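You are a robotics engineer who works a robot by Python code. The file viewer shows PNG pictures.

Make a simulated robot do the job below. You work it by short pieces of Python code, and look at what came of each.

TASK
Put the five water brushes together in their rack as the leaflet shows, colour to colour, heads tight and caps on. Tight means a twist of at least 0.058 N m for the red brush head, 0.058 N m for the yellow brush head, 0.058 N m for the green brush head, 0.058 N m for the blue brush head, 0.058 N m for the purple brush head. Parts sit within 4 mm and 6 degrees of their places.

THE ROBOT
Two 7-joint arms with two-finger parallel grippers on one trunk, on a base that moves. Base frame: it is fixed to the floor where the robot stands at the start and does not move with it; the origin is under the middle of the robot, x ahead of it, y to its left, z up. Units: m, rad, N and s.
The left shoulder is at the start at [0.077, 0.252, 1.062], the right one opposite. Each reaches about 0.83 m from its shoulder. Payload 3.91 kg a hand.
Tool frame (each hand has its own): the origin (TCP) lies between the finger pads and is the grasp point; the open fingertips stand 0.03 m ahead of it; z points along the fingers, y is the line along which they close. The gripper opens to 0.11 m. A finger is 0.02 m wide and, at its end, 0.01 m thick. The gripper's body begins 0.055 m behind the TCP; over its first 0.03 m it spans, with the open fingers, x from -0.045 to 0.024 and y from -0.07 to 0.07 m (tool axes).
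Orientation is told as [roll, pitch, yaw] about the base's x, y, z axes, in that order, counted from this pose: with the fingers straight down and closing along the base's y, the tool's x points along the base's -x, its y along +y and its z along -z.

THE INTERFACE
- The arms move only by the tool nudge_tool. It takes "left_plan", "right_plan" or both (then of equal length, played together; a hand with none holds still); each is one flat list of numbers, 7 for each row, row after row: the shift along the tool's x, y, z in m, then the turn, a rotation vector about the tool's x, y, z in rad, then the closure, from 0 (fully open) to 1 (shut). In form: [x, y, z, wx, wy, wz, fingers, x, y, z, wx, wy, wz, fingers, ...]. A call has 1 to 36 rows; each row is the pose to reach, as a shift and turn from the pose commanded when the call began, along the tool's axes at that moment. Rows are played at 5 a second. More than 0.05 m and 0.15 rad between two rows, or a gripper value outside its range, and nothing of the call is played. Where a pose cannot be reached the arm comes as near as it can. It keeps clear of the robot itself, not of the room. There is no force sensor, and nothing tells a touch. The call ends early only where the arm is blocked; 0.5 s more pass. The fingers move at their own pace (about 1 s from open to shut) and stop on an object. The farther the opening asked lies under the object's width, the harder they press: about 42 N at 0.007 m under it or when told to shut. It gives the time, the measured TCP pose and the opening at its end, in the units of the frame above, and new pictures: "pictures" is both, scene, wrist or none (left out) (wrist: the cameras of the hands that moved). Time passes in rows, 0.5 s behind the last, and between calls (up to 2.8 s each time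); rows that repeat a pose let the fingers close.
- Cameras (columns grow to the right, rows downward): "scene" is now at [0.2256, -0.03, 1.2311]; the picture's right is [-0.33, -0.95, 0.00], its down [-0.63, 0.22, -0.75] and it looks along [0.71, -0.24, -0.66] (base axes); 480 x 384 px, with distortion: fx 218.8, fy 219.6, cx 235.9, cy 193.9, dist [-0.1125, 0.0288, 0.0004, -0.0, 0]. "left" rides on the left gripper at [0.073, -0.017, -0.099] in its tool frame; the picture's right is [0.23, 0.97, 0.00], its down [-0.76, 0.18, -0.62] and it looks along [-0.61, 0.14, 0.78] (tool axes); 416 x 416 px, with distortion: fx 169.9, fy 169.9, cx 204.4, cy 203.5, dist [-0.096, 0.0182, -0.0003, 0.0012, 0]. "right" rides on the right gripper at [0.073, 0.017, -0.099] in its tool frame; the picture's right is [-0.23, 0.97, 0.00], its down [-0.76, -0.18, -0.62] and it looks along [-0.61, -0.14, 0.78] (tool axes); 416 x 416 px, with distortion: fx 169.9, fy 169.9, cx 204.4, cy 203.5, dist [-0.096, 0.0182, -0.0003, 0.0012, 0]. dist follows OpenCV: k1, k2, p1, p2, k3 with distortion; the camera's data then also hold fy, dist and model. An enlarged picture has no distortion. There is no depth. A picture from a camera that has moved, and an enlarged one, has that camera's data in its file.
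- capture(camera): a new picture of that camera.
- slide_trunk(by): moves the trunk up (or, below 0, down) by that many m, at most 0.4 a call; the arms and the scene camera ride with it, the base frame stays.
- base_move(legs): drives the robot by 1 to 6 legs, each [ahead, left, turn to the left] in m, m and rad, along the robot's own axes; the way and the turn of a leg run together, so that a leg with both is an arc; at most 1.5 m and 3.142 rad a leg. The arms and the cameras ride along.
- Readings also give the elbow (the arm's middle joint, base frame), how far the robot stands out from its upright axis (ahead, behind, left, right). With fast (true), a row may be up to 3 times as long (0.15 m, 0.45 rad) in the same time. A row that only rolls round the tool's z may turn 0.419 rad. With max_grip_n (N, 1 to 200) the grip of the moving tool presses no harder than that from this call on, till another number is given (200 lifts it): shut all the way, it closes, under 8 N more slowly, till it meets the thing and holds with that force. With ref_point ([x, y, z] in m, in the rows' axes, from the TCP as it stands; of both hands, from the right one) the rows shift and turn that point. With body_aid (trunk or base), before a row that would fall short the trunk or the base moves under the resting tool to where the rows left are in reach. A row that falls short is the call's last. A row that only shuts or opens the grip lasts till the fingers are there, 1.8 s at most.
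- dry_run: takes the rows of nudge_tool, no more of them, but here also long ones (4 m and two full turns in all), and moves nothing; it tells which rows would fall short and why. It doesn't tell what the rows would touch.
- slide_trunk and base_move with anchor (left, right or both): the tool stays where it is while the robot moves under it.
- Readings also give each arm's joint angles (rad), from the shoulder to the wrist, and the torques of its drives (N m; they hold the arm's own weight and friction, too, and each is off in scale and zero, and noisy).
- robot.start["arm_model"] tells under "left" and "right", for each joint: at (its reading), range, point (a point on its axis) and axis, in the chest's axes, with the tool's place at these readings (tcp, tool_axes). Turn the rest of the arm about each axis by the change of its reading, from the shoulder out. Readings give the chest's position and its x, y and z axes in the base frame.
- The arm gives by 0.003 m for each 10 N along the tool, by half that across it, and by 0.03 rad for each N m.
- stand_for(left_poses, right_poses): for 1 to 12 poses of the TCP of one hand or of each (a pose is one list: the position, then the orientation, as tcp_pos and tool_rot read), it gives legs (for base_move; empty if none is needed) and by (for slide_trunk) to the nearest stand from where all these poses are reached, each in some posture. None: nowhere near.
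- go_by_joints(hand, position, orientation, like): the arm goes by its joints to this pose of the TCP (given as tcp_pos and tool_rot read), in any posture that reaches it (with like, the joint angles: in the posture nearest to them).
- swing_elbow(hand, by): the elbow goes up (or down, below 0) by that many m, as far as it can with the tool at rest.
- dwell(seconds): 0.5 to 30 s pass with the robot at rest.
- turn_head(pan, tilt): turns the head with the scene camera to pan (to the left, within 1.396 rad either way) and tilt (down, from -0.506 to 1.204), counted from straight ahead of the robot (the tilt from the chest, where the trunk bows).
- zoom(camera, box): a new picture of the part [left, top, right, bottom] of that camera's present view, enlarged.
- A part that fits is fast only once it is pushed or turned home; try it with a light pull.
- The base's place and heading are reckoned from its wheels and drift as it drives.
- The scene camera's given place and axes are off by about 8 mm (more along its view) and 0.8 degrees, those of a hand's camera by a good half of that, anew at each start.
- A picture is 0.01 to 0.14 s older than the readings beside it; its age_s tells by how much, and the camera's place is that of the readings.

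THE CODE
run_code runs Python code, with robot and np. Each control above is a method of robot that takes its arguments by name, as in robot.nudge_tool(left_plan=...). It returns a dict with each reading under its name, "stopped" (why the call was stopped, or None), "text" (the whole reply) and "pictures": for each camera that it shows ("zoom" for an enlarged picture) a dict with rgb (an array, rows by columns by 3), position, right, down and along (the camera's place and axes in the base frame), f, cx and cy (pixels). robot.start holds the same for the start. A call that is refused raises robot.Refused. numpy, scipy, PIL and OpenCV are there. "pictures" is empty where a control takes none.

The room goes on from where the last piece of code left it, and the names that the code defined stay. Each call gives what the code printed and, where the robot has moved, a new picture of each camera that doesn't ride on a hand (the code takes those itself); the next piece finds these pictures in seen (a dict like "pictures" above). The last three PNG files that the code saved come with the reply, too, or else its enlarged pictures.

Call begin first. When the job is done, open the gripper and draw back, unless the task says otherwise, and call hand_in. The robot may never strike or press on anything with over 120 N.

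Request:
begin()

```text
The code runs in /workdir/runs/start0.
t: 0.0
left_tcp_pos: [0.5236, 0.1866, 1.073]
left_tool_rot: [0.0, 0.0, 0.002]
left_grip_width: 0.1102
left_joint angles: [2.429, 0.607, -1.389, 1.576, -1.314, 1.913, -2.107]
left_joint torques: [19.82, -1.36, 8.98, 0.66, -0.04, -0.14, 0.0]
left_elbow: [0.3524, 0.4182, 1.1525]
right_tcp_pos: [0.3719, -0.2224, 1.0642]
right_tool_rot: [0.002, 0.0, 0.0]
right_grip_width: 0.1099
right_joint angles: [2.285, 0.866, -1.061, 2.171, -1.103, 2.011, -1.705]
right_joint torques: [12.3, -0.6, 5.29, -2.38, 0.01, 0.22, -0.07]
right_elbow: [0.3063, -0.4892, 1.1122]
trunk travel left (down, up): [-0.325, 0.189]
robot x, y, heading: [-0.0012, 0.0025, 0.002]
stands out: [0.575, 0.311, 0.491, 0.563]
chest position: [0.0608, -0.0001, 1.0721]
chest axes: [[0.8457, 0.0, -0.5337], [0.0, 1.0, 0.0], [0.5337, 0.0, 0.8457]]
head pan, tilt: [-0.333, 0.723]
at 0 s; pictures: scene
```

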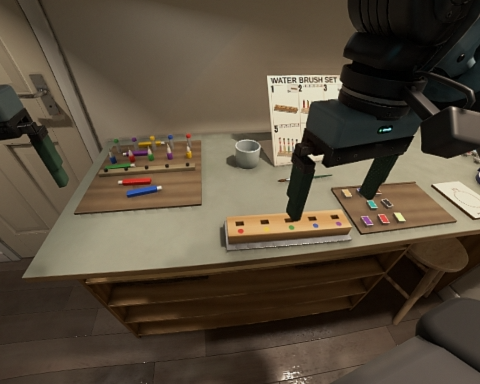

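```python
import json
print({k:(v if k!='pictures' else None) for k,v in robot.start.items() if k not in('text',)})
p=robot.start['pictures']['scene']
print({k:v for k,v in p.items() if k!='rgb'})
from PIL import Image
def sv(r,name,cam='zoom',scale=1):
    im=Image.fromarray(r['pictures'][cam]['rgb'])
    if scale!=1: im=im.resize((int(im.width*scale),int(im.height*scale)),Image.LANCZOS)
    im.save(name); return im
r=robot.zoom(camera='scene',box=[70,110,220,230]); sv(r,'a.png'); print(r['text'])
print({k:(v if k!='rgb' else v.shape) for k,v in r['pictures']['zoom'].items()})
r=robot.zoom(camera='scene',box=[250,65,380,175]); sv(r,'b.png')
r=robot.zoom(camera='scene',box=[210,170,370,270]); sv(r,'c.png')
```

```text
{'stopped': None, 't': 0.0, 'left_tcp_pos': [0.5236, 0.1866, 1.073], 'left_tool_rot': [0.0, 0.0, 0.002], 'left_grip_width': 0.1102, 'left_joint angles': [2.429, 0.607, -1.389, 1.576, -1.314, 1.913, -2.107], 'left_joint torques': [19.82, -1.36, 8.98, 0.66, -0.04, -0.14, 0.0], 'left_elbow': [0.3524, 0.4182, 1.1525], 'right_tcp_pos': [0.3719, -0.2224, 1.0642], 'right_tool_rot': [0.002, 0.0, 0.0], 'right_grip_width': 0.1099, 'right_joint angles': [2.285, 0.866, -1.061, 2.171, -1.103, 2.011, -1.705], 'right_joint torques': [12.3, -0.6, 5.29, -2.38, 0.01, 0.22, -0.07], 'right_elbow': [0.3063, -0.4892, 1.1122], 'trunk travel left (down, up)': [-0.325, 0.189], 'robot x, y, heading': [-0.0012, 0.0025, 0.002], 'stands out': [0.575, 0.311, 0.491, 0.563], 'chest position': [0.0608, -0.0001, 1.0721], 'chest axes': [[0.8457, 0.0, -0.5337], [0.0, 1.0, 0.0], [0.5337, 0.0, 0.8457]], 'head pan, tilt': [-0.333, 0.723], 'pictures': None, 'arm_model': {'left': {'at': [2.42967, 0.6079, -1.38876, 1.57551, -1.31353, 1.91253, -2.10609], 'range': [[-1.15192, 2.96706], [-0.40143, 2.56563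], [-2.56563, 2.56563], [0.03491, 2.51327], [-2.86234, 2.86234], [-2.00713, 2.00713], [-3.00197, 3.00197]], 'point': [[0.02, 0.182, 0.0], [0.02, 0.252, 0.0], [0.0735, 0.309, 0.062], [0.2054, 0.4179, 0.2231], [0.2439, 0.3553, 0.295], [0.2914, 0.1861, 0.4079], [0.3208, 0.1861, 0.3614]], 'axis': [[0.0, -1.0, 0.0], [-0.7571, 0.0, 0.6534], [-0.5363, -0.5712, -0.6214], [0.8121, -0.1486, -0.5643], [-0.2274, 0.8099, -0.5406], [0.7263, 0.5109, 0.4599], [-0.535, 0.0, 0.8449]], 'slides': [False, False, False, False, False, False, False], 'tcp': [0.393, 0.1861, 0.2474], 'tool_axes': [[-0.8449, -0.0009, -0.535], [-0.0008, 1.0, -0.0005], [0.535, 0.0, -0.8449]]}, 'right': {'at': [2.28411, 0.86638, -1.06168, 2.17084, -1.10252, 2.00992, -1.70484], 'range': [[-1.15192, 2.96706], [-0.40143, 2.56563], [-2.56563, 2.56563], [0.03491, 2.51327], [-2.86234, 2.86234], [-2.00713, 2.00713], [-3.00197, 3.00197]], 'point': [[0.02, -0.182, 0.0], [0.02, -0.252, 0.0], [0.0689, -0.3281, 0.0423], [0.1885, -0.4886, 0.1652], [0.1915, -0.4097, 0.231], [0.1655, -0.2224, 0.3196], [0.1948, -0.2224, 0.2731]], 'axis': [[0.0, -1.0, 0.0], [0.6544, 0.0, -0.7561], [0.4897, -0.762, 0.4238], [-0.8522, -0.3157, 0.4172], [-0.1246, 0.897, 0.4242], [-0.8381, 0.1337, -0.5289], [0.5337, 0.0001, -0.8457]], 'slides': [False, False, False, False, False, False, False], 'tcp': [0.2669, -0.2223, 0.1589], 'tool_axes': [[-0.8457, 0.0, -0.5337], [0.0, 1.0, 0.0001], [0.5337, 0.0001, -0.8457]]}}}
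{'position': array([ 0.2256, -0.03  ,  1.2311]), 'right': array([-0.3266, -0.9451,  0.    ]), 'down': array([-0.6252,  0.2161, -0.7499]), 'along': array([ 0.7088, -0.245 , -0.6615]), 'f': 218.8, 'cx': 235.9, 'cy': 193.9, 'fy': 219.6, 'dist': array([-0.1125,  0.0288,  0.0004, -0.    ,  0.    ]), 'model': 'radial', 'age_s': 0.045}
2.94 times; it has an f, cx and cy of its own
{'position': array([ 0.2256, -0.03  ,  1.2311]), 'right': array([-0.3266, -0.9451,  0.    ]), 'down': array([-0.6252,  0.2161, -0.7499]), 'along': array([ 0.7088, -0.245 , -0.6615]), 'f': 642.9, 'cx': 526.7, 'cy': 268.5, 'age_s': 0.045, 'rgb': (384, 480, 3)}
at 0 s; pictures: a.png, b.png, c.png
```

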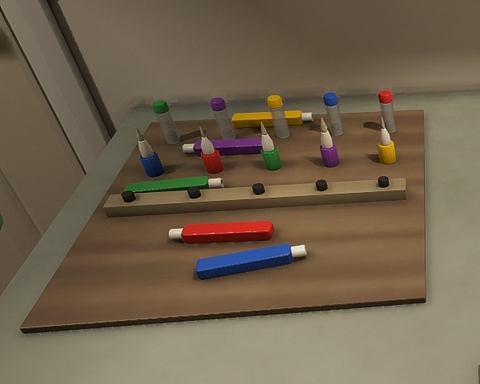

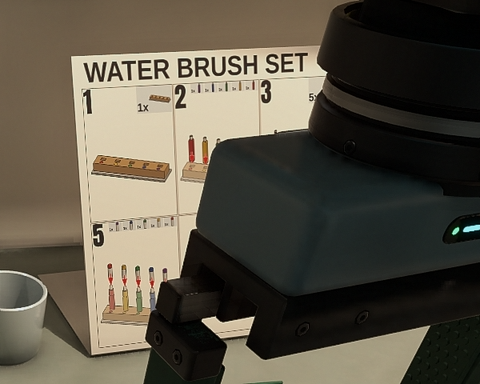

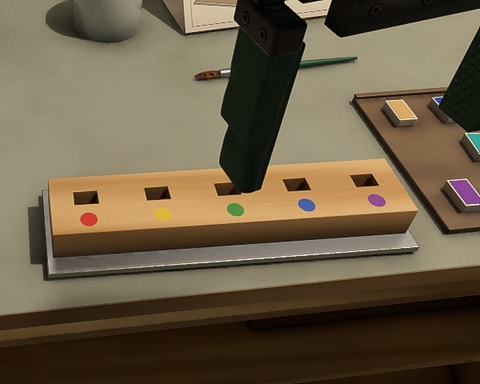

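```python
import cv2
from scipy.spatial.transform import Rotation as Rot
R0=np.array([[-1,0,0],[0,1,0],[0,0,-1.]])
def rpy2R(rpy): return Rot.from_euler('xyz',rpy).as_matrix()@R0
def R2rpy(R): return Rot.from_matrix(R@R0.T).as_euler('xyz')
S=dict(robot.start)
def upd(r):
    for k,v in r.items():
        if k not in('pictures','text'): S[k]=v
    return r
def pose(h): return np.array(S[h+'_tcp_pos']), rpy2R(S[h+'_tool_rot'])
for h in('left','right'):
    r=robot.capture(camera=h); sv(r,h+'.png',h,2); print(r['text']); print({k:v for k,v in r['pictures'][h].items() if k!='rgb'})
```

```text
taken
{'position': array([0.4524, 0.1689, 1.171 ]), 'right': array([-2.276e-01,  9.737e-01,  4.000e-04]), 'down': array([0.7615, 0.1778, 0.6233]), 'along': array([ 0.6069,  0.1421, -0.782 ]), 'f': 169.9, 'cx': 204.4, 'cy': 203.5, 'fy': 169.9, 'dist': array([-0.096 ,  0.0182, -0.0003,  0.0012,  0.    ]), 'model': 'radial', 'age_s': 0.036}
taken
{'position': array([ 0.2963, -0.2056,  1.1641]), 'right': array([0.226 , 0.9741, 0.0012]), 'down': array([ 0.7626, -0.1776,  0.622 ]), 'along': array([ 0.6061, -0.1398, -0.783 ]), 'f': 169.9, 'cx': 204.4, 'cy': 203.5, 'fy': 169.9, 'dist': array([-0.096 ,  0.0182, -0.0003,  0.0012,  0.    ]), 'model': 'radial', 'age_s': 0.042}
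at 0 s; pictures: left.png, right.png
```

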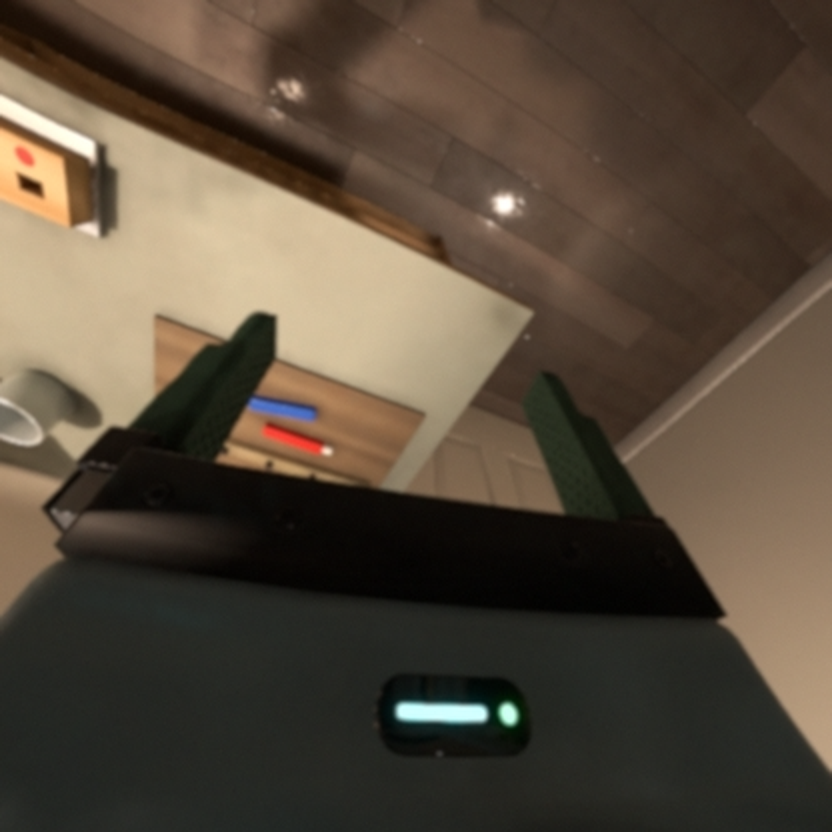

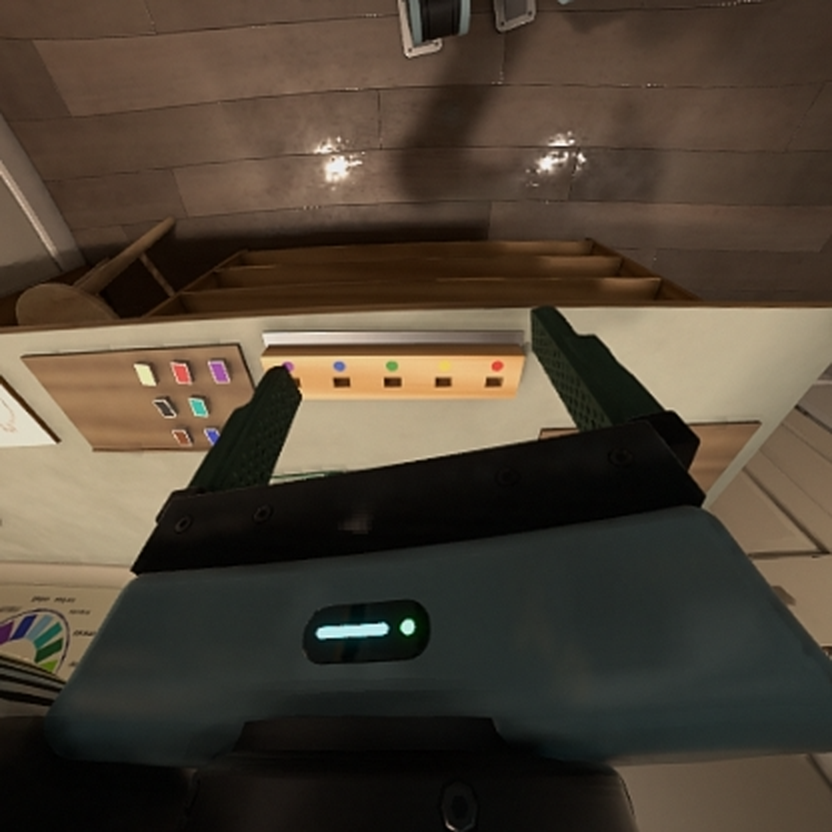

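```python
def ray(p,u,v):
    f=p['f']; fy=p.get('fy',f)
    if 'dist' in p and p['dist'] is not None:
        K=np.array([[f,0,p['cx']],[0,fy,p['cy']],[0,0,1.]])
        xy=cv2.undistortPointsIter(np.array([[[u,v]]],float),K,np.array(p['dist'],float),None,None,(3,50,1e-9))[0,0]
    else: xy=[(u-p['cx'])/f,(v-p['cy'])/fy]
    d=xy[0]*np.array(p['right'])+xy[1]*np.array(p['down'])+np.array(p['along'])
    return np.array(p['position']),d/np.linalg.norm(d)
def proj(p,X):
    X=np.atleast_2d(X)-p['position']
    c=np.stack([X@p['right'],X@p['down'],X@p['along']],1)
    K=np.array([[p['f'],0,p['cx']],[0,p.get('fy',p['f']),p['cy']],[0,0,1.]])
    d=np.array(p['dist'],float) if 'dist' in p else np.zeros(5)
    return cv2.projectPoints(c,np.zeros(3),np.zeros(3),K,d)[0][:,0].squeeze()
def onz(p,u,v,z):
    o,d=ray(p,u,v); return o+d*(z-o[2])/d[2]
def tri(rays):
    A=np.zeros((3,3));b=np.zeros(3)
    for o,d in rays:
        M=np.eye(3)-np.outer(d,d);A+=M;b+=M@o
    X=np.linalg.solve(A,b)
    return X,[float(np.linalg.norm(np.cross(X-o,d))) for o,d in rays]
np.set_printoptions(precision=4,suppress=True,linewidth=150)
pr=r['pictures']['right']; ps=robot.start['pictures']['scene']
print(tri([ray(ps,241,231),ray(pr,497/2,366/2)]))
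print(tri([ray(ps,339,224),ray(pr,289/2,367/2)]))
G={'left':0.,'right':0.}
def rows_to(p0,Rr0,wps,step=0.04,astep=0.12):
    # wps: list of (p,R,g)
    rows=[];p,R=p0,Rr0
    for (p1,R1,g) in wps:
        rv=Rot.from_matrix(R.T@R1).as_rotvec()
        n=max(1,int(np.ceil(max(np.linalg.norm(p1-p)/step,np.linalg.norm(rv)/astep)-1e-6)))
        for i in range(1,n+1):
            pi=p+(p1-p)*i/n;Ri=R@Rot.from_rotvec(rv*i/n).as_matrix()
            rows.append(list(Rr0.T@(pi-p0))+list(Rot.from_matrix(Rr0.T@Ri).as_rotvec())+[g])
        p,R=p1,R1
    return rows
def flat(rows): return [float(x) for r in rows for x in r]
def st(h): print(h,np.array(S[h+'_tcp_pos']),np.array(S[h+'_tool_rot']),'w',S[h+'_grip_width'],'q',S[h+'_joint angles'],'stop',S['stopped'])
def move(h,p=None,R=None,g=None,step=0.04,astep=0.12,quiet=False,**kw):
    p0,Rr0=pose(h)
    p=p0 if p is None else np.array(p,float); R=Rr0 if R is None else R
    if g is not None: G[h]=g
    rows=rows_to(p0,Rr0,[(p,R,G[h])],step,astep)
    assert len(rows)<=36,len(rows)
    r=upd(robot.nudge_tool(**{h+'_plan':flat(rows)},**kw))
    if not quiet or r['stopped']: st(h)
    return r
r=move('right',[0.30,-0.45,1.06]); print(r['text'])
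r=robot.zoom(camera='scene',box=[255,65,395,175]); sv(r,'b.png',scale=2)
```

```text
(array([ 0.5304, -0.15  ,  0.8205]), [0.004136557739019897, 0.00413655773901995])
(array([ 0.4764, -0.3971,  0.8121]), [0.0017773219747109607, 0.0017773219747109256])
right [ 0.3183 -0.3867  1.0588] [0.004 0.    0.   ] w 0.1099 q [2.74, 1.477, -1.534, 2.248, -1.086, 2.019, -2.255] stop None
t: 1.7
left_tcp_pos: [0.5237, 0.1867, 1.0726]
left_tool_rot: [0.0, 0.0, 0.001]
left_grip_width: 0.1102
left_joint angles: [2.416, 0.611, -1.396, 1.583, -1.319, 1.901, -2.107]
left_joint torques: [20.86, -1.69, 9.19, 0.61, -0.08, -0.05, 0.0]
left_elbow: [0.3528, 0.4204, 1.1563]
right_tcp_pos: [0.3183, -0.3867, 1.0588]
right_tool_rot: [0.004, 0.0, 0.0]
right_grip_width: 0.1099
right_joint angles: [2.74, 1.477, -1.534, 2.248, -1.086, 2.019, -2.255]
right_joint torques: [5.25, -6.81, 5.33, -2.57, -0.04, 0.27, 0.02]
right_elbow: [0.1268, -0.5765, 1.1025]
right hand out of reach, approached as far as the arm can: row 5 (row 5: joint 1, 6 at its end (1 is at the shoulder); short by 0.028 m and 0.0 rad)
right joints allow a turn about the tool's z of: [5.236, -0.698]
trunk travel left (down, up): [-0.325, 0.189]
robot x, y, heading: [-0.0012, 0.0025, 0.002]
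stands out: [0.575, 0.31, 0.491, 0.648]
chest position: [0.0594, -0.0005, 1.0772]
chest axes: [[0.8489, 0.0, -0.5285], [0.0, 1.0, 0.0], [0.5285, 0.0001, 0.8489]]
head pan, tilt: [-0.333, 0.723]
at 2 s; pictures: scene, b.png
```

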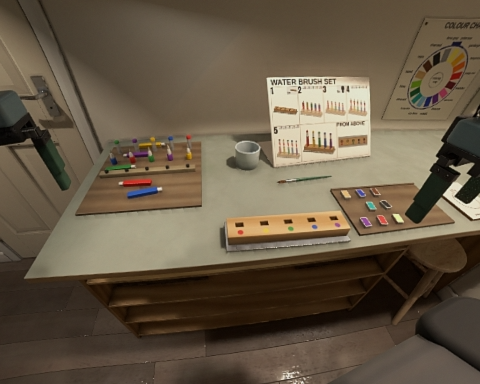

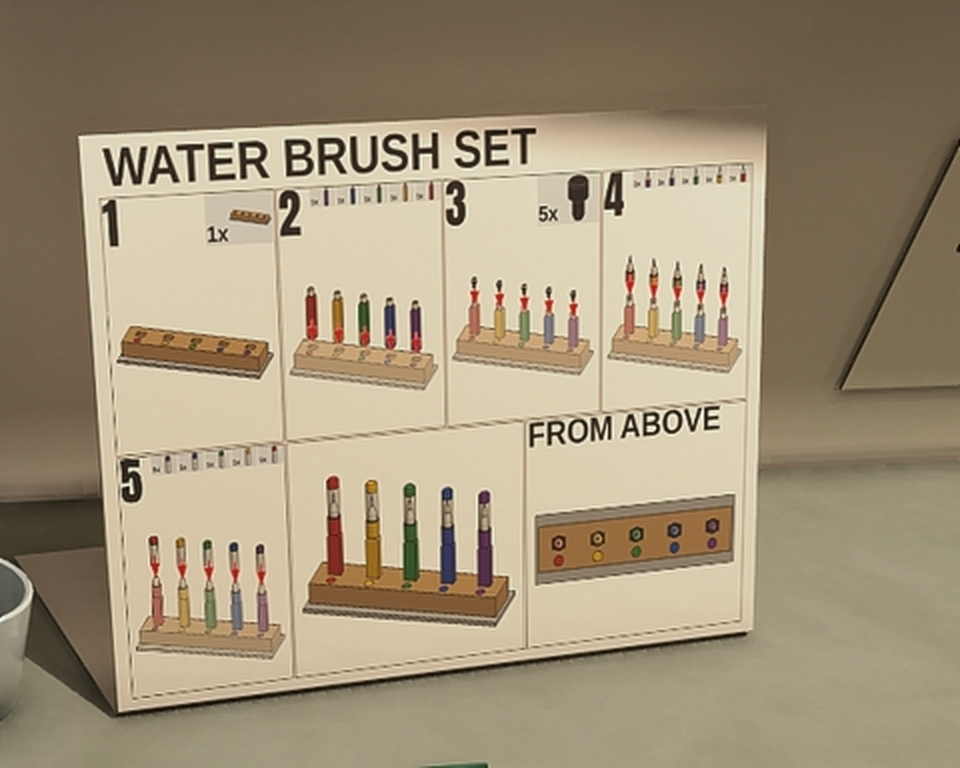

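```python
r=robot.zoom(camera='scene',box=[290,80,350,128]); sv(r,'a.png',scale=2)
r=robot.zoom(camera='scene',box=[320,78,380,126]); sv(r,'b.png',scale=2)
r=robot.zoom(camera='scene',box=[268,115,345,170]); sv(r,'c.png',scale=2)
```

```text
at 2 s; pictures: a.png, b.png, c.png
```

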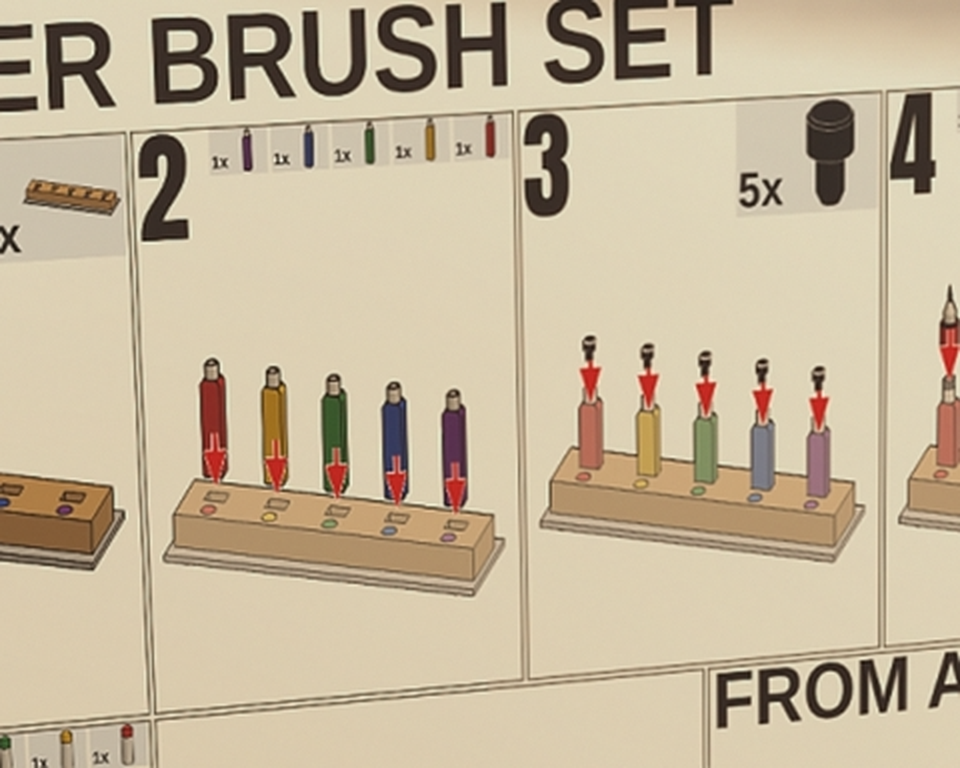

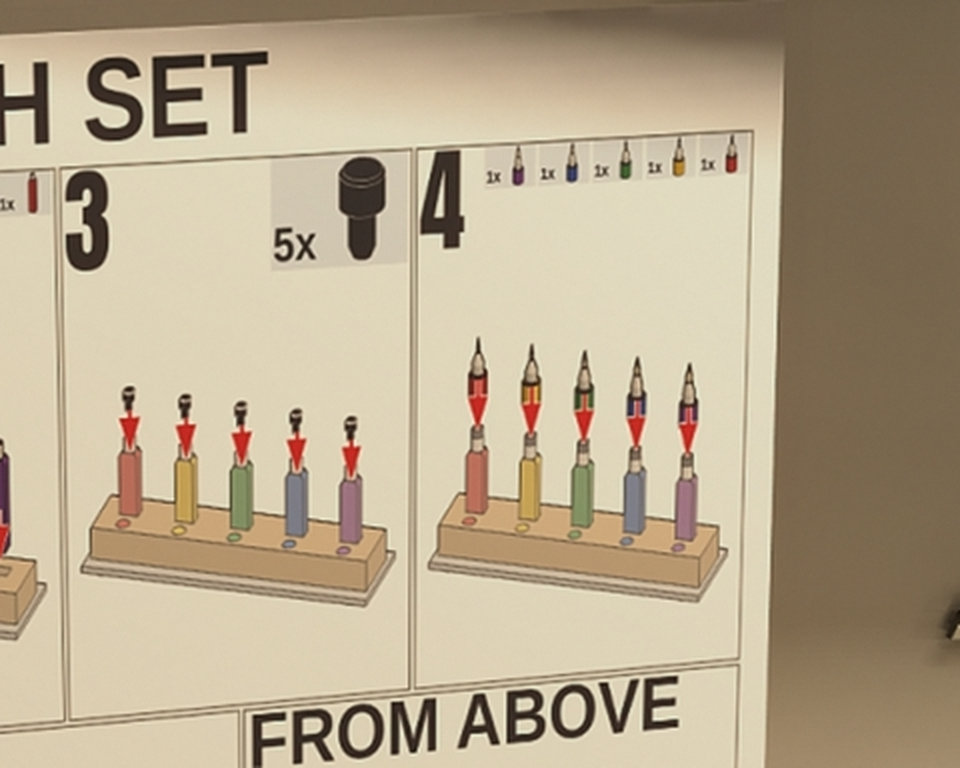

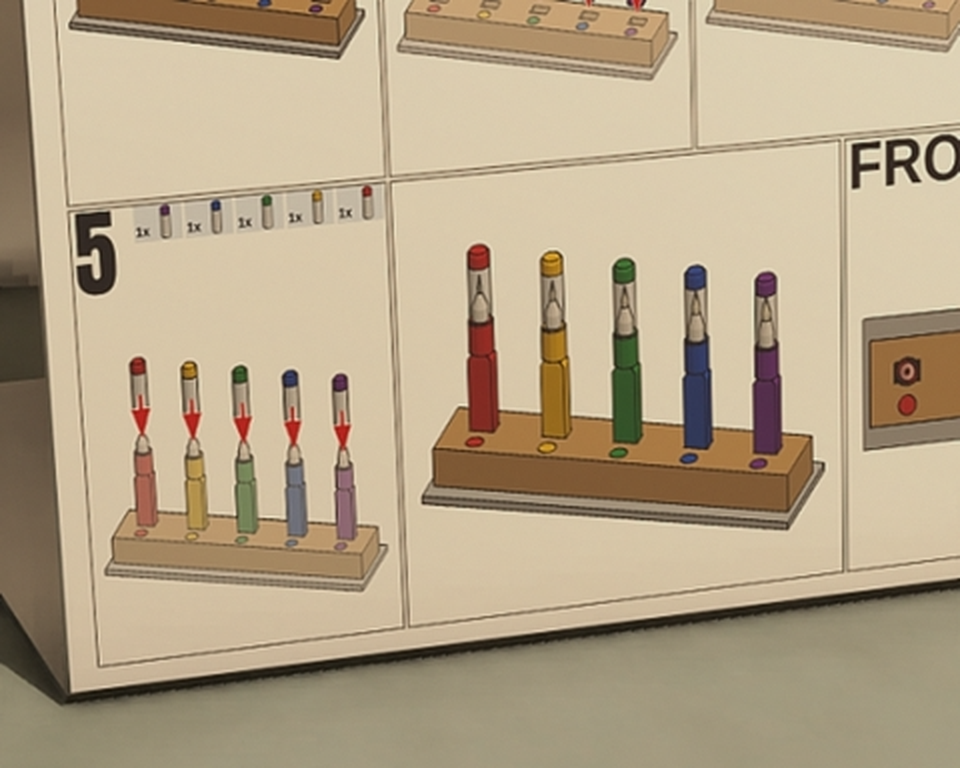

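```python
import time
ps=seen['scene']
for n,(u,v) in dict(trayFL=(76,214),trayFR=(201,205),trayBR=(201,142),tableFL=(25,277),tableF=(240,255),tableFR=(440,238),tableBL=(105,138),tableB=(230,134),mug=(247,167),leafL=(274,167),leafR=(370,155),rackFL=(226,250),rackFR=(350,239)).items():
    print(n,onz(ps,u,v,0.78))
r=robot.zoom(camera='scene',box=[95,130,165,186]); sv(r,'a.png',scale=2)
r=robot.zoom(camera='scene',box=[135,128,205,184]); sv(r,'b.png',scale=2)
r=robot.zoom(camera='scene',box=[105,155,175,211]); sv(r,'c.png',scale=2)
```

```text
trayFL [0.7854 0.2872 0.78  ]
trayFR [ 0.7007 -0.084   0.78  ]
trayBR [ 1.0865 -0.1665  0.78  ]
tableFL [0.5969 0.3709 0.78  ]
tableF [ 0.5004 -0.1359  0.78  ]
tableFR [ 0.3552 -0.6743  0.78  ]
tableBL [1.2949 0.2578 0.78  ]
tableB [ 1.1175 -0.3097  0.78  ]
mug [ 0.8413 -0.2863  0.78  ]
leafL [ 0.8093 -0.3808  0.78  ]
leafR [ 0.7626 -0.81    0.78  ]
rackFL [ 0.5251 -0.1081  0.78  ]
rackFR [ 0.4465 -0.425   0.78  ]
at 2 s; pictures: a.png, b.png, c.png
```

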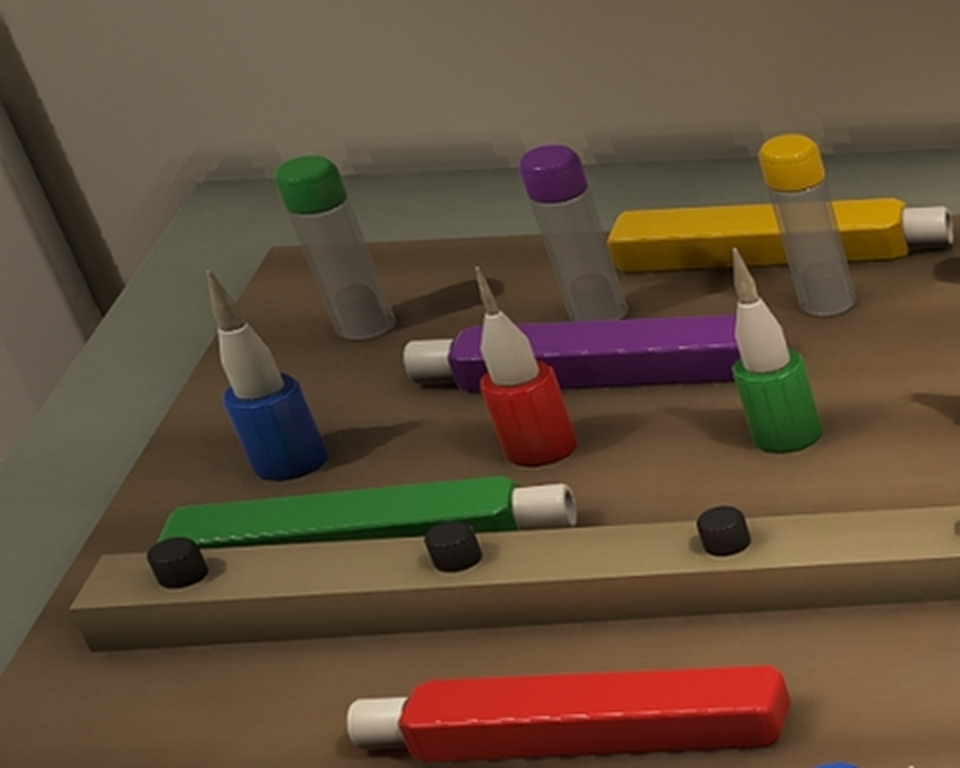

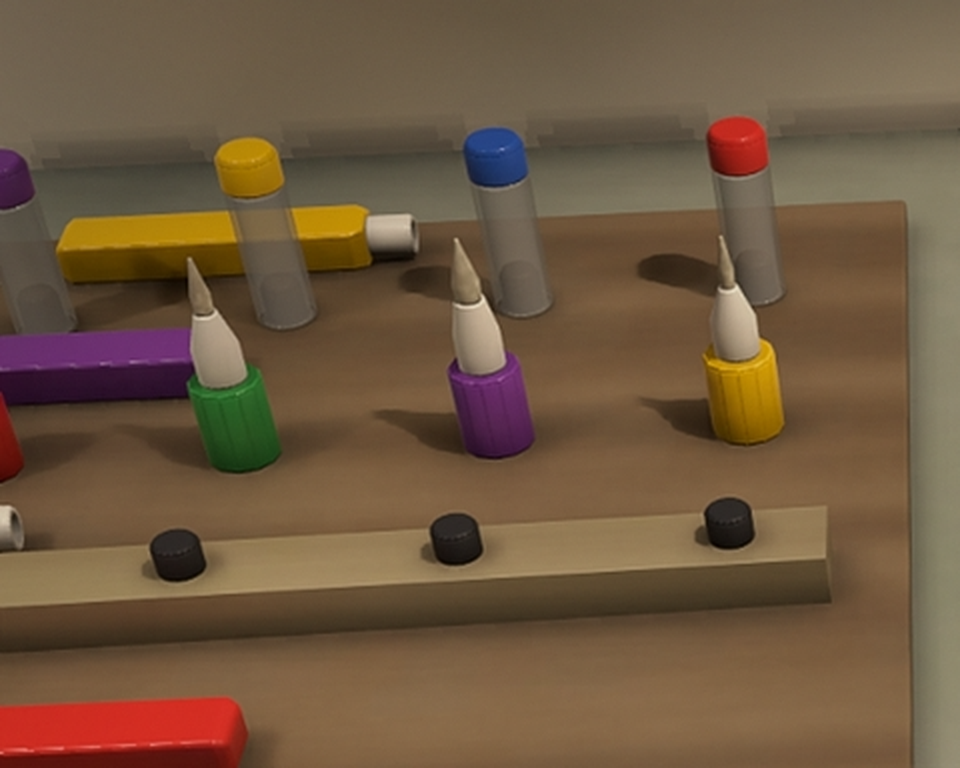

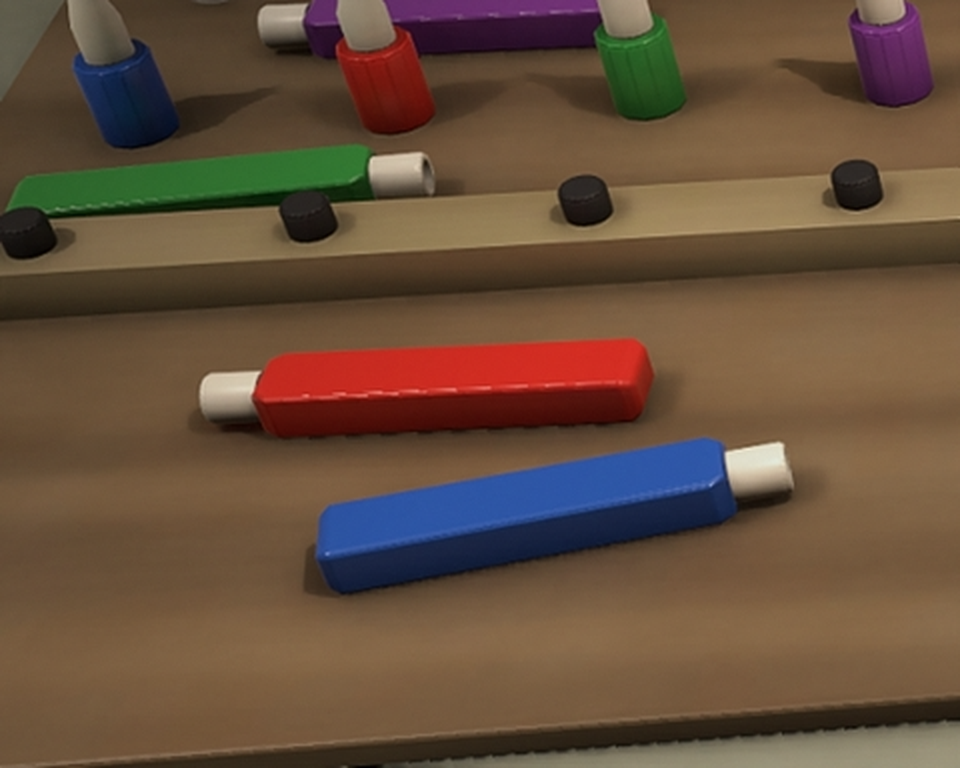

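```python
r=upd(robot.turn_head(pan=0.6,tilt=0.7)); sv(r,'a.png','scene',2); pA=r['pictures']['scene']
r=upd(robot.turn_head(pan=0.0,tilt=1.2)); sv(r,'b.png','scene',2); pB=r['pictures']['scene']
r=upd(robot.turn_head(pan=-1.0,tilt=0.9)); sv(r,'c.png','scene',2); pC=r['pictures']['scene']
print(r['text'])
for p in(pA,pB,pC): print({k:v for k,v in p.items() if k in('position','along')})
```

```text
t: 6.4
left_tcp_pos: [0.5236, 0.1866, 1.073]
left_tool_rot: [0.0, 0.0, 0.002]
left_grip_width: 0.1102
left_joint angles: [2.416, 0.611, -1.396, 1.583, -1.319, 1.901, -2.107]
left_joint torques: [20.28, -1.48, 8.87, 0.74, -0.08, -0.13, 0.03]
left_elbow: [0.3528, 0.4204, 1.1563]
right_tcp_pos: [0.3183, -0.3864, 1.059]
right_tool_rot: [0.002, 0.0, 0.0]
right_grip_width: 0.1099
right_joint angles: [2.738, 1.475, -1.534, 2.248, -1.086, 2.019, -2.253]
right_joint torques: [5.98, -6.74, 5.07, -2.63, 0.03, 0.24, -0.03]
right_elbow: [0.1268, -0.5765, 1.1025]
trunk travel left (down, up): [-0.331, 0.183]
robot x, y, heading: [-0.0012, 0.0025, 0.002]
stands out: [0.575, 0.31, 0.491, 0.648]
chest position: [0.0593, -0.0006, 1.0772]
chest axes: [[0.849, 0.0, -0.5284], [0.0, 1.0, 0.0], [0.5284, 0.0, 0.849]]
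head pan, tilt: [-1.0, 0.901]
{'position': array([0.2138, 0.0525, 1.2393]), 'along': array([ 0.631 ,  0.4314, -0.6448])}
{'position': array([0.197 , 0.0002, 1.2005]), 'along': array([ 0.3637,  0.001 , -0.9315])}
{'position': array([ 0.1814, -0.069 ,  1.2217]), 'along': array([ 0.335 , -0.5226, -0.784 ])}
at 6 s; pictures: scene, a.png, b.png, c.png
```

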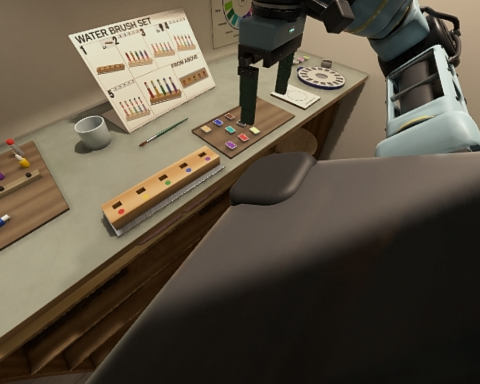

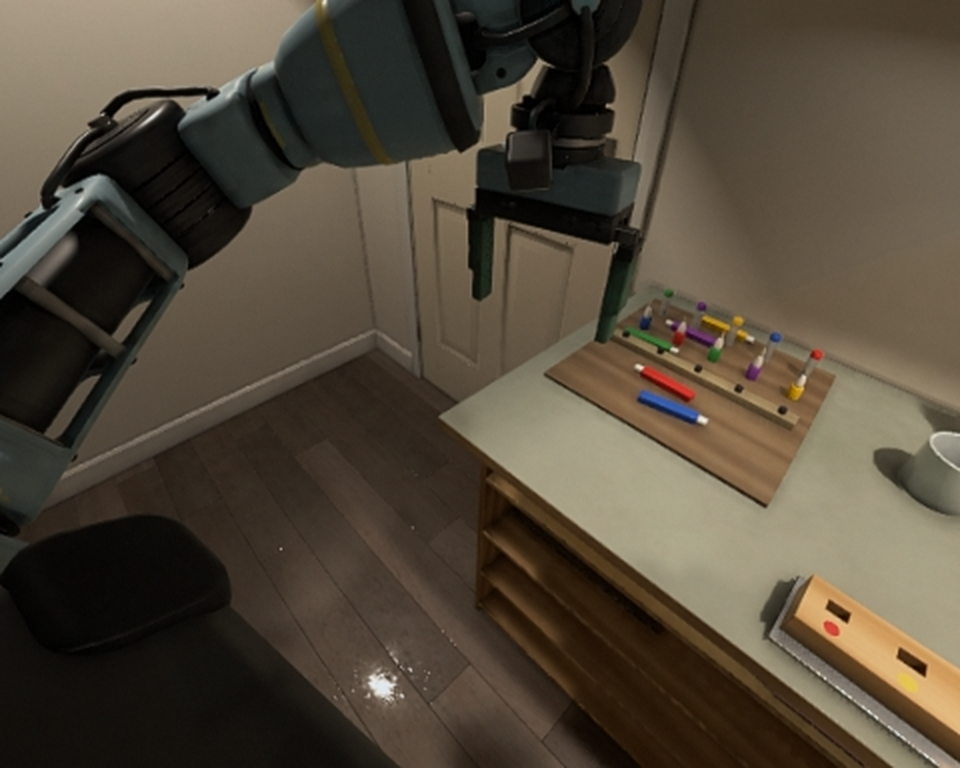

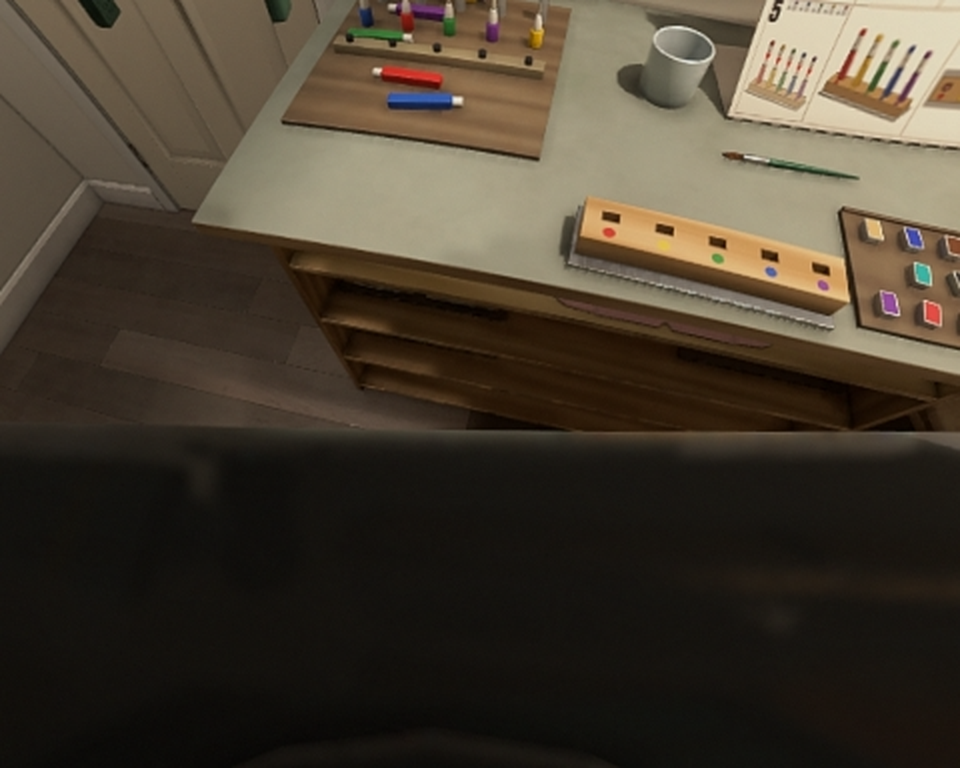

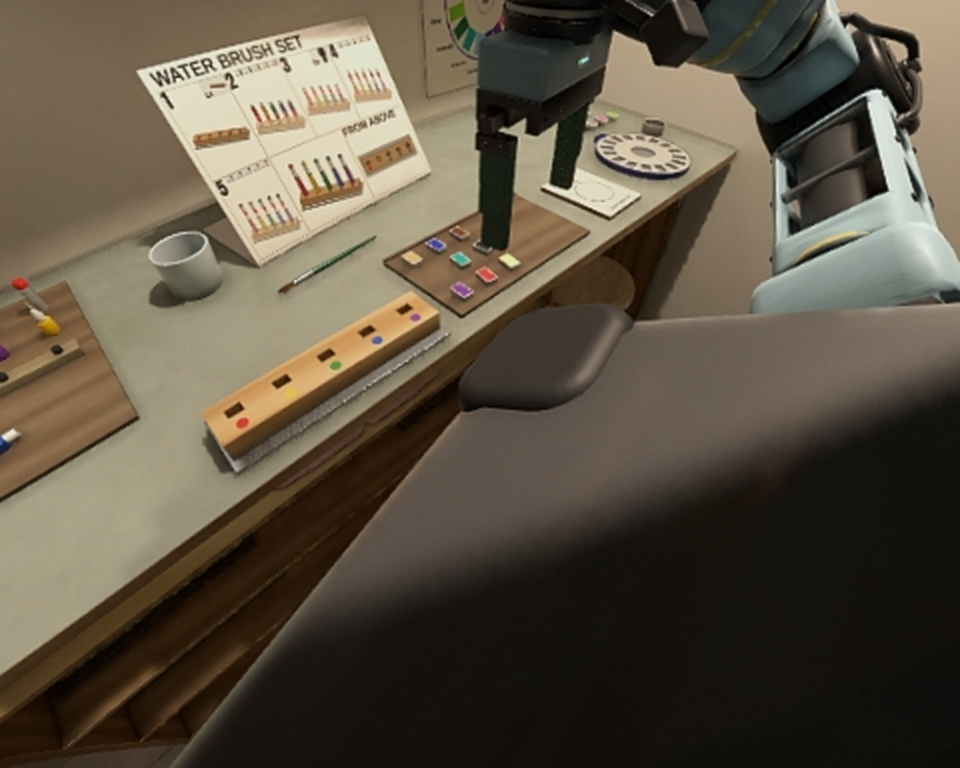

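```python
AM=robot.start['arm_model']
def fk_chest(h,q):
    m=AM[h];Rr=np.eye(3);t=np.zeros(3);pts=[]
    for i in range(7):
        a=np.array(m['axis'][i]);a=a/np.linalg.norm(a);p=np.array(m['point'][i])
        pts.append(Rr@p+t)
        Ri=Rot.from_rotvec(a*(q[i]-m['at'][i])).as_matrix()
        t=Rr@(p-Ri@p)+t;Rr=Rr@Ri
    return Rr@np.array(m['tcp'])+t, Rr@np.array(m['tool_axes']).T, pts
def chest(): return np.array(S['chest position']),np.array(S['chest axes']).T
def fk(h,q,ch=None):
    c,C=ch or chest();p,R,pts=fk_chest(h,q);return c+C@p,C@R,[c+C@x for x in pts]
print(fk('right',S['right_joint angles'])[:2],pose('right'))
for n,(u,v,z) in dict(yellow=(151,143,.795),purple=(141,153,.795),green=(119,167,.795),red=(136,183,.795),blue=(143,191,.795),capG=(119,151,.787),capR=(189,147,.787),headB=(114,161,.787),headY=(188,158,.787)).items():
    print(n,onz(ps,u,v,z))
yaw=-0.22
for P in ([1.07,0.04,0.80],[1.07,0.04,0.9],[1.0,0.15,0.85],[0.8,0.1,0.8]):
    r=robot.stand_for(left_poses=[P+[0,0,yaw]]); print(P,r['text'])
    r=robot.stand_for(right_poses=[P+[0,0,yaw]]); print(P,r['text'])
```

```text
(array([ 0.3178, -0.3878,  1.0586]), array([[-1.    ,  0.0015, -0.0006],
       [ 0.0014,  1.    ,  0.0009],
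       [ 0.0007,  0.0009, -1.    ]])) (array([ 0.3183, -0.3864,  1.059 ]), array([[-1.   ,  0.   ,  0.   ],
       [ 0.   ,  1.   ,  0.002],
       [ 0.   ,  0.002, -1.   ]]))
yellow [1.1263 0.0425 0.795 ]
purple [1.0546 0.0846 0.795 ]
green [0.9801 0.1653 0.795 ]
red [0.8577 0.1021 0.795 ]
blue [0.807  0.0799 0.795 ]
capG [1.1221 0.1778 0.787 ]
capR [ 1.0478 -0.1081  0.787 ]
headB [1.0461 0.1917 0.787 ]
headY [ 0.9638 -0.09    0.787 ]
[1.07, 0.04, 0.8] legs: [[0.3, 0.15, 0.0], [0.0, 0.0, -1.047]]
by: -0.1
[1.07, 0.04, 0.8] legs: [[0.3, 0.15, 0.0], [0.0, 0.0, 1.047]]
by: -0.1
[1.07, 0.04, 0.9] legs: [[0.3, 0.15, 0.0], [0.0, 0.0, -1.047]]
by: 0.0
[1.07, 0.04, 0.9] legs: [[0.3, 0.15, 0.0], [0.0, 0.0, 1.047]]
by: 0.0
[1.0, 0.15, 0.85] legs: [[0.225, 0.075, 0.0], [0.0, 0.0, -1.047]]
by: 0.0
[1.0, 0.15, 0.85] legs: [[0.3, 0.3, 0.0], [0.0, 0.0, 0.524]]
by: 0.0
[0.8, 0.1, 0.8] legs: [[0.225, -0.075, 0.0]]
by: 0.0
[0.8, 0.1, 0.8] legs: [[0.3, 0.15, 0.0]]
by: 0.0
at 6 s; pictures: scene
```

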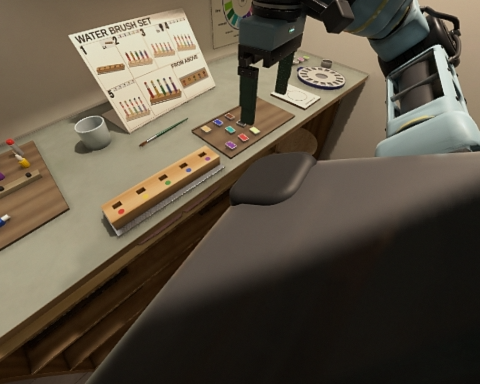

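```python
print('cab corner',onz(pB,181,194,0),onz(pA,239,303,0))
print('room corner',onz(pA,375/2,348/2,0),onz(pB,45,100,0),'left wall',onz(pA,30,253,0))
print('cab right', onz(ps,342,303,0), onz(ps,140,335,0))
upd(robot.turn_head(pan=0.0,tilt=0.7))
r=robot.zoom(camera='left',box=[100,170,180,250]); sv(r,'a.png',scale=2);print(r['text'])
r=robot.zoom(camera='right',box=[190,150,270,230]); sv(r,'b.png',scale=2)
for x,y,hd in [(0.25,0.05,-0.22)]:
    pass
```

```text
cab corner [0.6643 0.3271 0.    ] [0.6538 0.3322 0.    ]
room corner [1.4075 1.4499 0.    ] [1.4605 1.5201 0.    ] left wall [0.0558 1.7301 0.    ]
cab right [ 0.4756 -0.7518  0.    ] [0.6794 0.3336 0.    ]
4.90 times; it has an f, cx and cy of its own
at 8 s; pictures: scene, a.png, b.png
```

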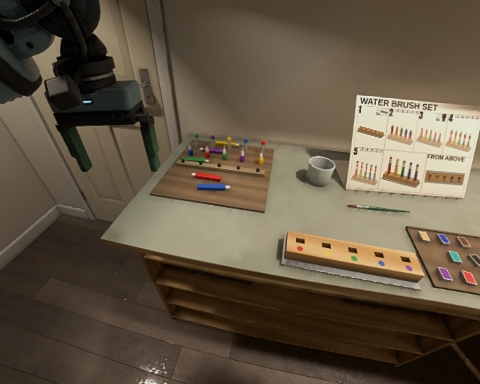

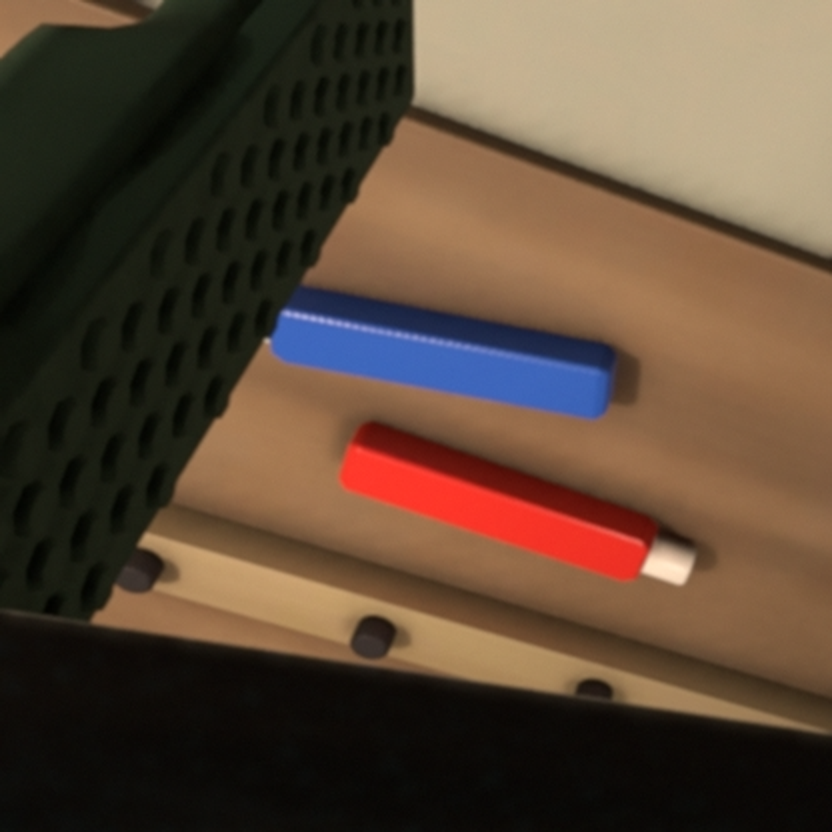

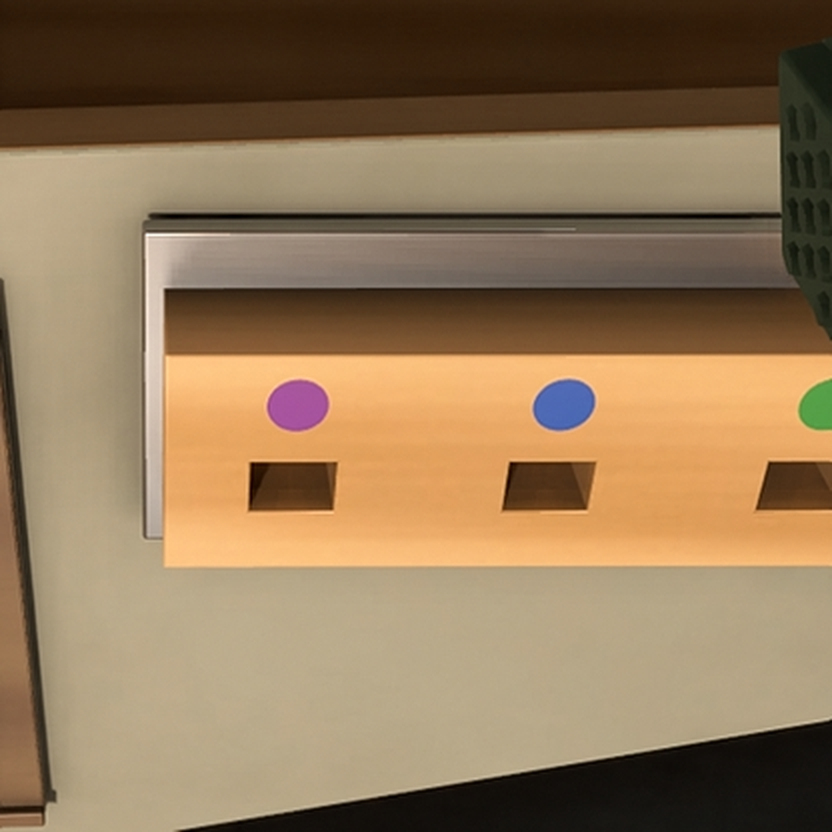

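```python
def mk(h):
    m=AM[h]
    A=np.array(m['axis']);A=A/np.linalg.norm(A,axis=1)[:,None]
    return A,np.array(m['point']),np.array(m['at']),np.array(m['range']),np.array(m['tcp']),Rot.from_matrix(np.array(m['tool_axes']).T).as_matrix()
MM={h:mk(h) for h in('left','right')}
def rod(a,t):
    K=np.array([[0,-a[2],a[1]],[a[2],0,-a[0]],[-a[1],a[0],0]]);return np.eye(3)+np.sin(t)*K+(1-np.cos(t))*K@K
def fkj(h,q):
    A,P,at,rg,tcp,TR=MM[h];Rr=np.eye(3);t=np.zeros(3);ps_=np.zeros((7,3));as_=np.zeros((7,3))
    for i in range(7):
        ps_[i]=Rr@P[i]+t;as_[i]=Rr@A[i]
        Ri=rod(A[i],q[i]-at[i]);t=Rr@(P[i]-Ri@P[i])+t;Rr=Rr@Ri
    p=Rr@tcp+t
    return p,Rr@TR,np.vstack([np.cross(as_,p-ps_).T,as_.T]),ps_
def logR(R): return cv2.Rodrigues(R)[0][:,0]
def ik(h,p,R,q0,ch,it=80,marg=0.03,center=0.0):
    c,C=ch;p=C.T@(np.array(p)-c);R=C.T@R;rg=MM[h][3];q=np.array(q0,float)
    lo,hi=rg[:,0]+marg,rg[:,1]-marg
    for k in range(it):
        pp,RR,J,pts=fkj(h,q);e=np.r_[p-pp,0.3*logR(R@RR.T)];J=J.copy();J[3:]*=0.3
        if np.linalg.norm(e)<2e-4 and (center==0 or k>25): break
        W=np.ones(7)
        for _ in range(2):
            Jw=J*W;Ji=Jw.T@np.linalg.inv(Jw@Jw.T+4e-4*np.eye(6));dq=Ji@e
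            if center and k<25:
                z=-center*((q-(lo+hi)/2)/((hi-lo)/2))**5;dq=dq+(np.eye(7)-Ji@Jw)@(z*W)
            bad=((q<=lo+1e-9)&(dq<0))|((q>=hi-1e-9)&(dq>0))
            if not bad.any():break
            W[bad]=0
        dq*=min(1,0.4/(np.abs(dq).max()+1e-9));q=np.clip(q+dq,lo,hi)
    pp,RR,J,pts=fkj(h,q);e=np.r_[p-pp,0.3*logR(R@RR.T)]
    return q,np.linalg.norm(e),pts@C.T+c
rng=np.random.default_rng(0)
def ikall(h,p,R,ch,n=12):
    rg=MM[h][3];out=[]
    for i in range(n):
        q0=MM[h][2] if i==0 else rg[:,0]+(rg[:,1]-rg[:,0])*rng.uniform(0.1,0.9,7)
        q,e,pts=ik(h,p,R,q0,ch,center=0.3)
        if e<1.5e-3: out.append((np.minimum(q-rg[:,0],rg[:,1]-q).min(),q,pts[3]))
    out.sort(key=lambda x:-x[0]);return out
TR=[(S['chest position'],S['chest axes'][0],S['trunk travel left (down, up)'])]
for by in(0.08,0.09):
    r=upd(robot.slide_trunk(by=by));TR.append((S['chest position'],S['chest axes'][0],S['trunk travel left (down, up)']))
print(r['text'])
for t in TR:print(t)
```

```text
t: 11.3
left_tcp_pos: [0.5259, 0.1864, 1.2395]
left_tool_rot: [0.0, 0.0, 0.002]
left_grip_width: 0.1102
left_joint angles: [1.92, 0.478, -1.253, 1.307, -1.529, 1.983, -2.279]
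left_joint torques: [22.66, -1.47, 8.28, 2.11, -0.05, 0.05, 0.08]
left_elbow: [0.318, 0.3828, 1.3065]
right_tcp_pos: [0.319, -0.3872, 1.2286]
right_tool_rot: [0.002, 0.003, 0.0]
right_grip_width: 0.1099
right_joint angles: [1.998, 1.347, -1.26, 2.091, -1.227, 2.007, -2.311]
right_joint torques: [8.82, -1.88, 5.98, -1.65, 0.04, 0.3, -0.02]
right_elbow: [0.1129, -0.5702, 1.2797]
trunk travel left (down, up): [-0.501, 0.013]
robot x, y, heading: [-0.0012, 0.0025, 0.002]
stands out: [0.578, 0.28, 0.458, 0.641]
chest position: [-0.0027, -0.0001, 1.2517]
chest axes: [[0.9822, 0.0, -0.1878], [0.0, 1.0, -0.0001], [0.1878, 0.0001, 0.9822]]
head pan, tilt: [0.0, 0.7]
([0.0593, -0.0006, 1.0772], [0.849, 0.0, -0.5284], [-0.331, 0.183])
([0.0432, -0.0003, 1.1553], [0.8992, 0.0, -0.4374], [-0.411, 0.103])
([-0.0027, -0.0001, 1.2517], [0.9822, 0.0, -0.1878], [-0.501, 0.013])
at 11 s; pictures: scene
```

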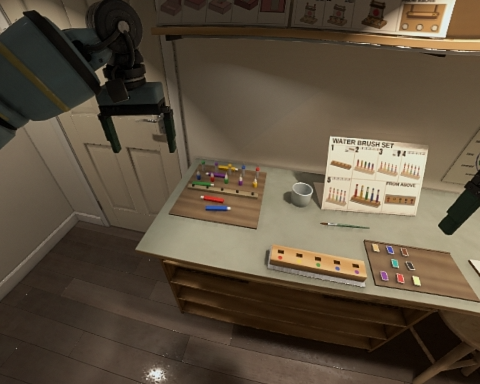

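```python
r=robot.capture(camera='scene');pH=r['pictures']['scene']
print('shelf',tri([ray(pH,153,30),ray(ps,0,0)]) if 0 else '')
r=move('right',[0.42,-0.25,1.15],rpy2R([0,0.45,0]),pictures='wrist'); sv(r,'a.png','right',2); pR=r['pictures']['right']
print(r['text'][-700:])
```

```text
shelf 
right [ 0.4184 -0.248   1.1512] [-0.005  0.45  -0.001] w 0.1099 q [2.042, 0.738, -1.763, 1.59, -1.021, 1.869, -2.258] stop None
, 2.04, -0.05, -0.18, -0.03]
left_elbow: [0.3213, 0.377, 1.3064]
right_tcp_pos: [0.4184, -0.248, 1.1512]
right_tool_rot: [-0.005, 0.45, -0.001]
right_grip_width: 0.1099
right_joint angles: [2.042, 0.738, -1.763, 1.59, -1.021, 1.869, -2.258]
right_joint torques: [16.86, -0.93, 7.46, -0.91, 0.28, 0.4, 0.04]
right_elbow: [0.2737, -0.4533, 1.3148]
right joints allow a turn about the tool's z of: [5.585, -0.698]
trunk travel left (down, up): [-0.501, 0.013]
robot x, y, heading: [-0.0012, 0.0026, 0.002]
stands out: [0.577, 0.28, 0.457, 0.528]
chest position: [-0.0044, 0.0012, 1.2524]
chest axes: [[0.983, -0.0002, -0.1836], [0.0001, 1.0, -0.0002], [0.1836, 0.0002, 0.983]]
head pan, tilt: [0.0, 0.7]
at 13 s; pictures: scene, a.png
```

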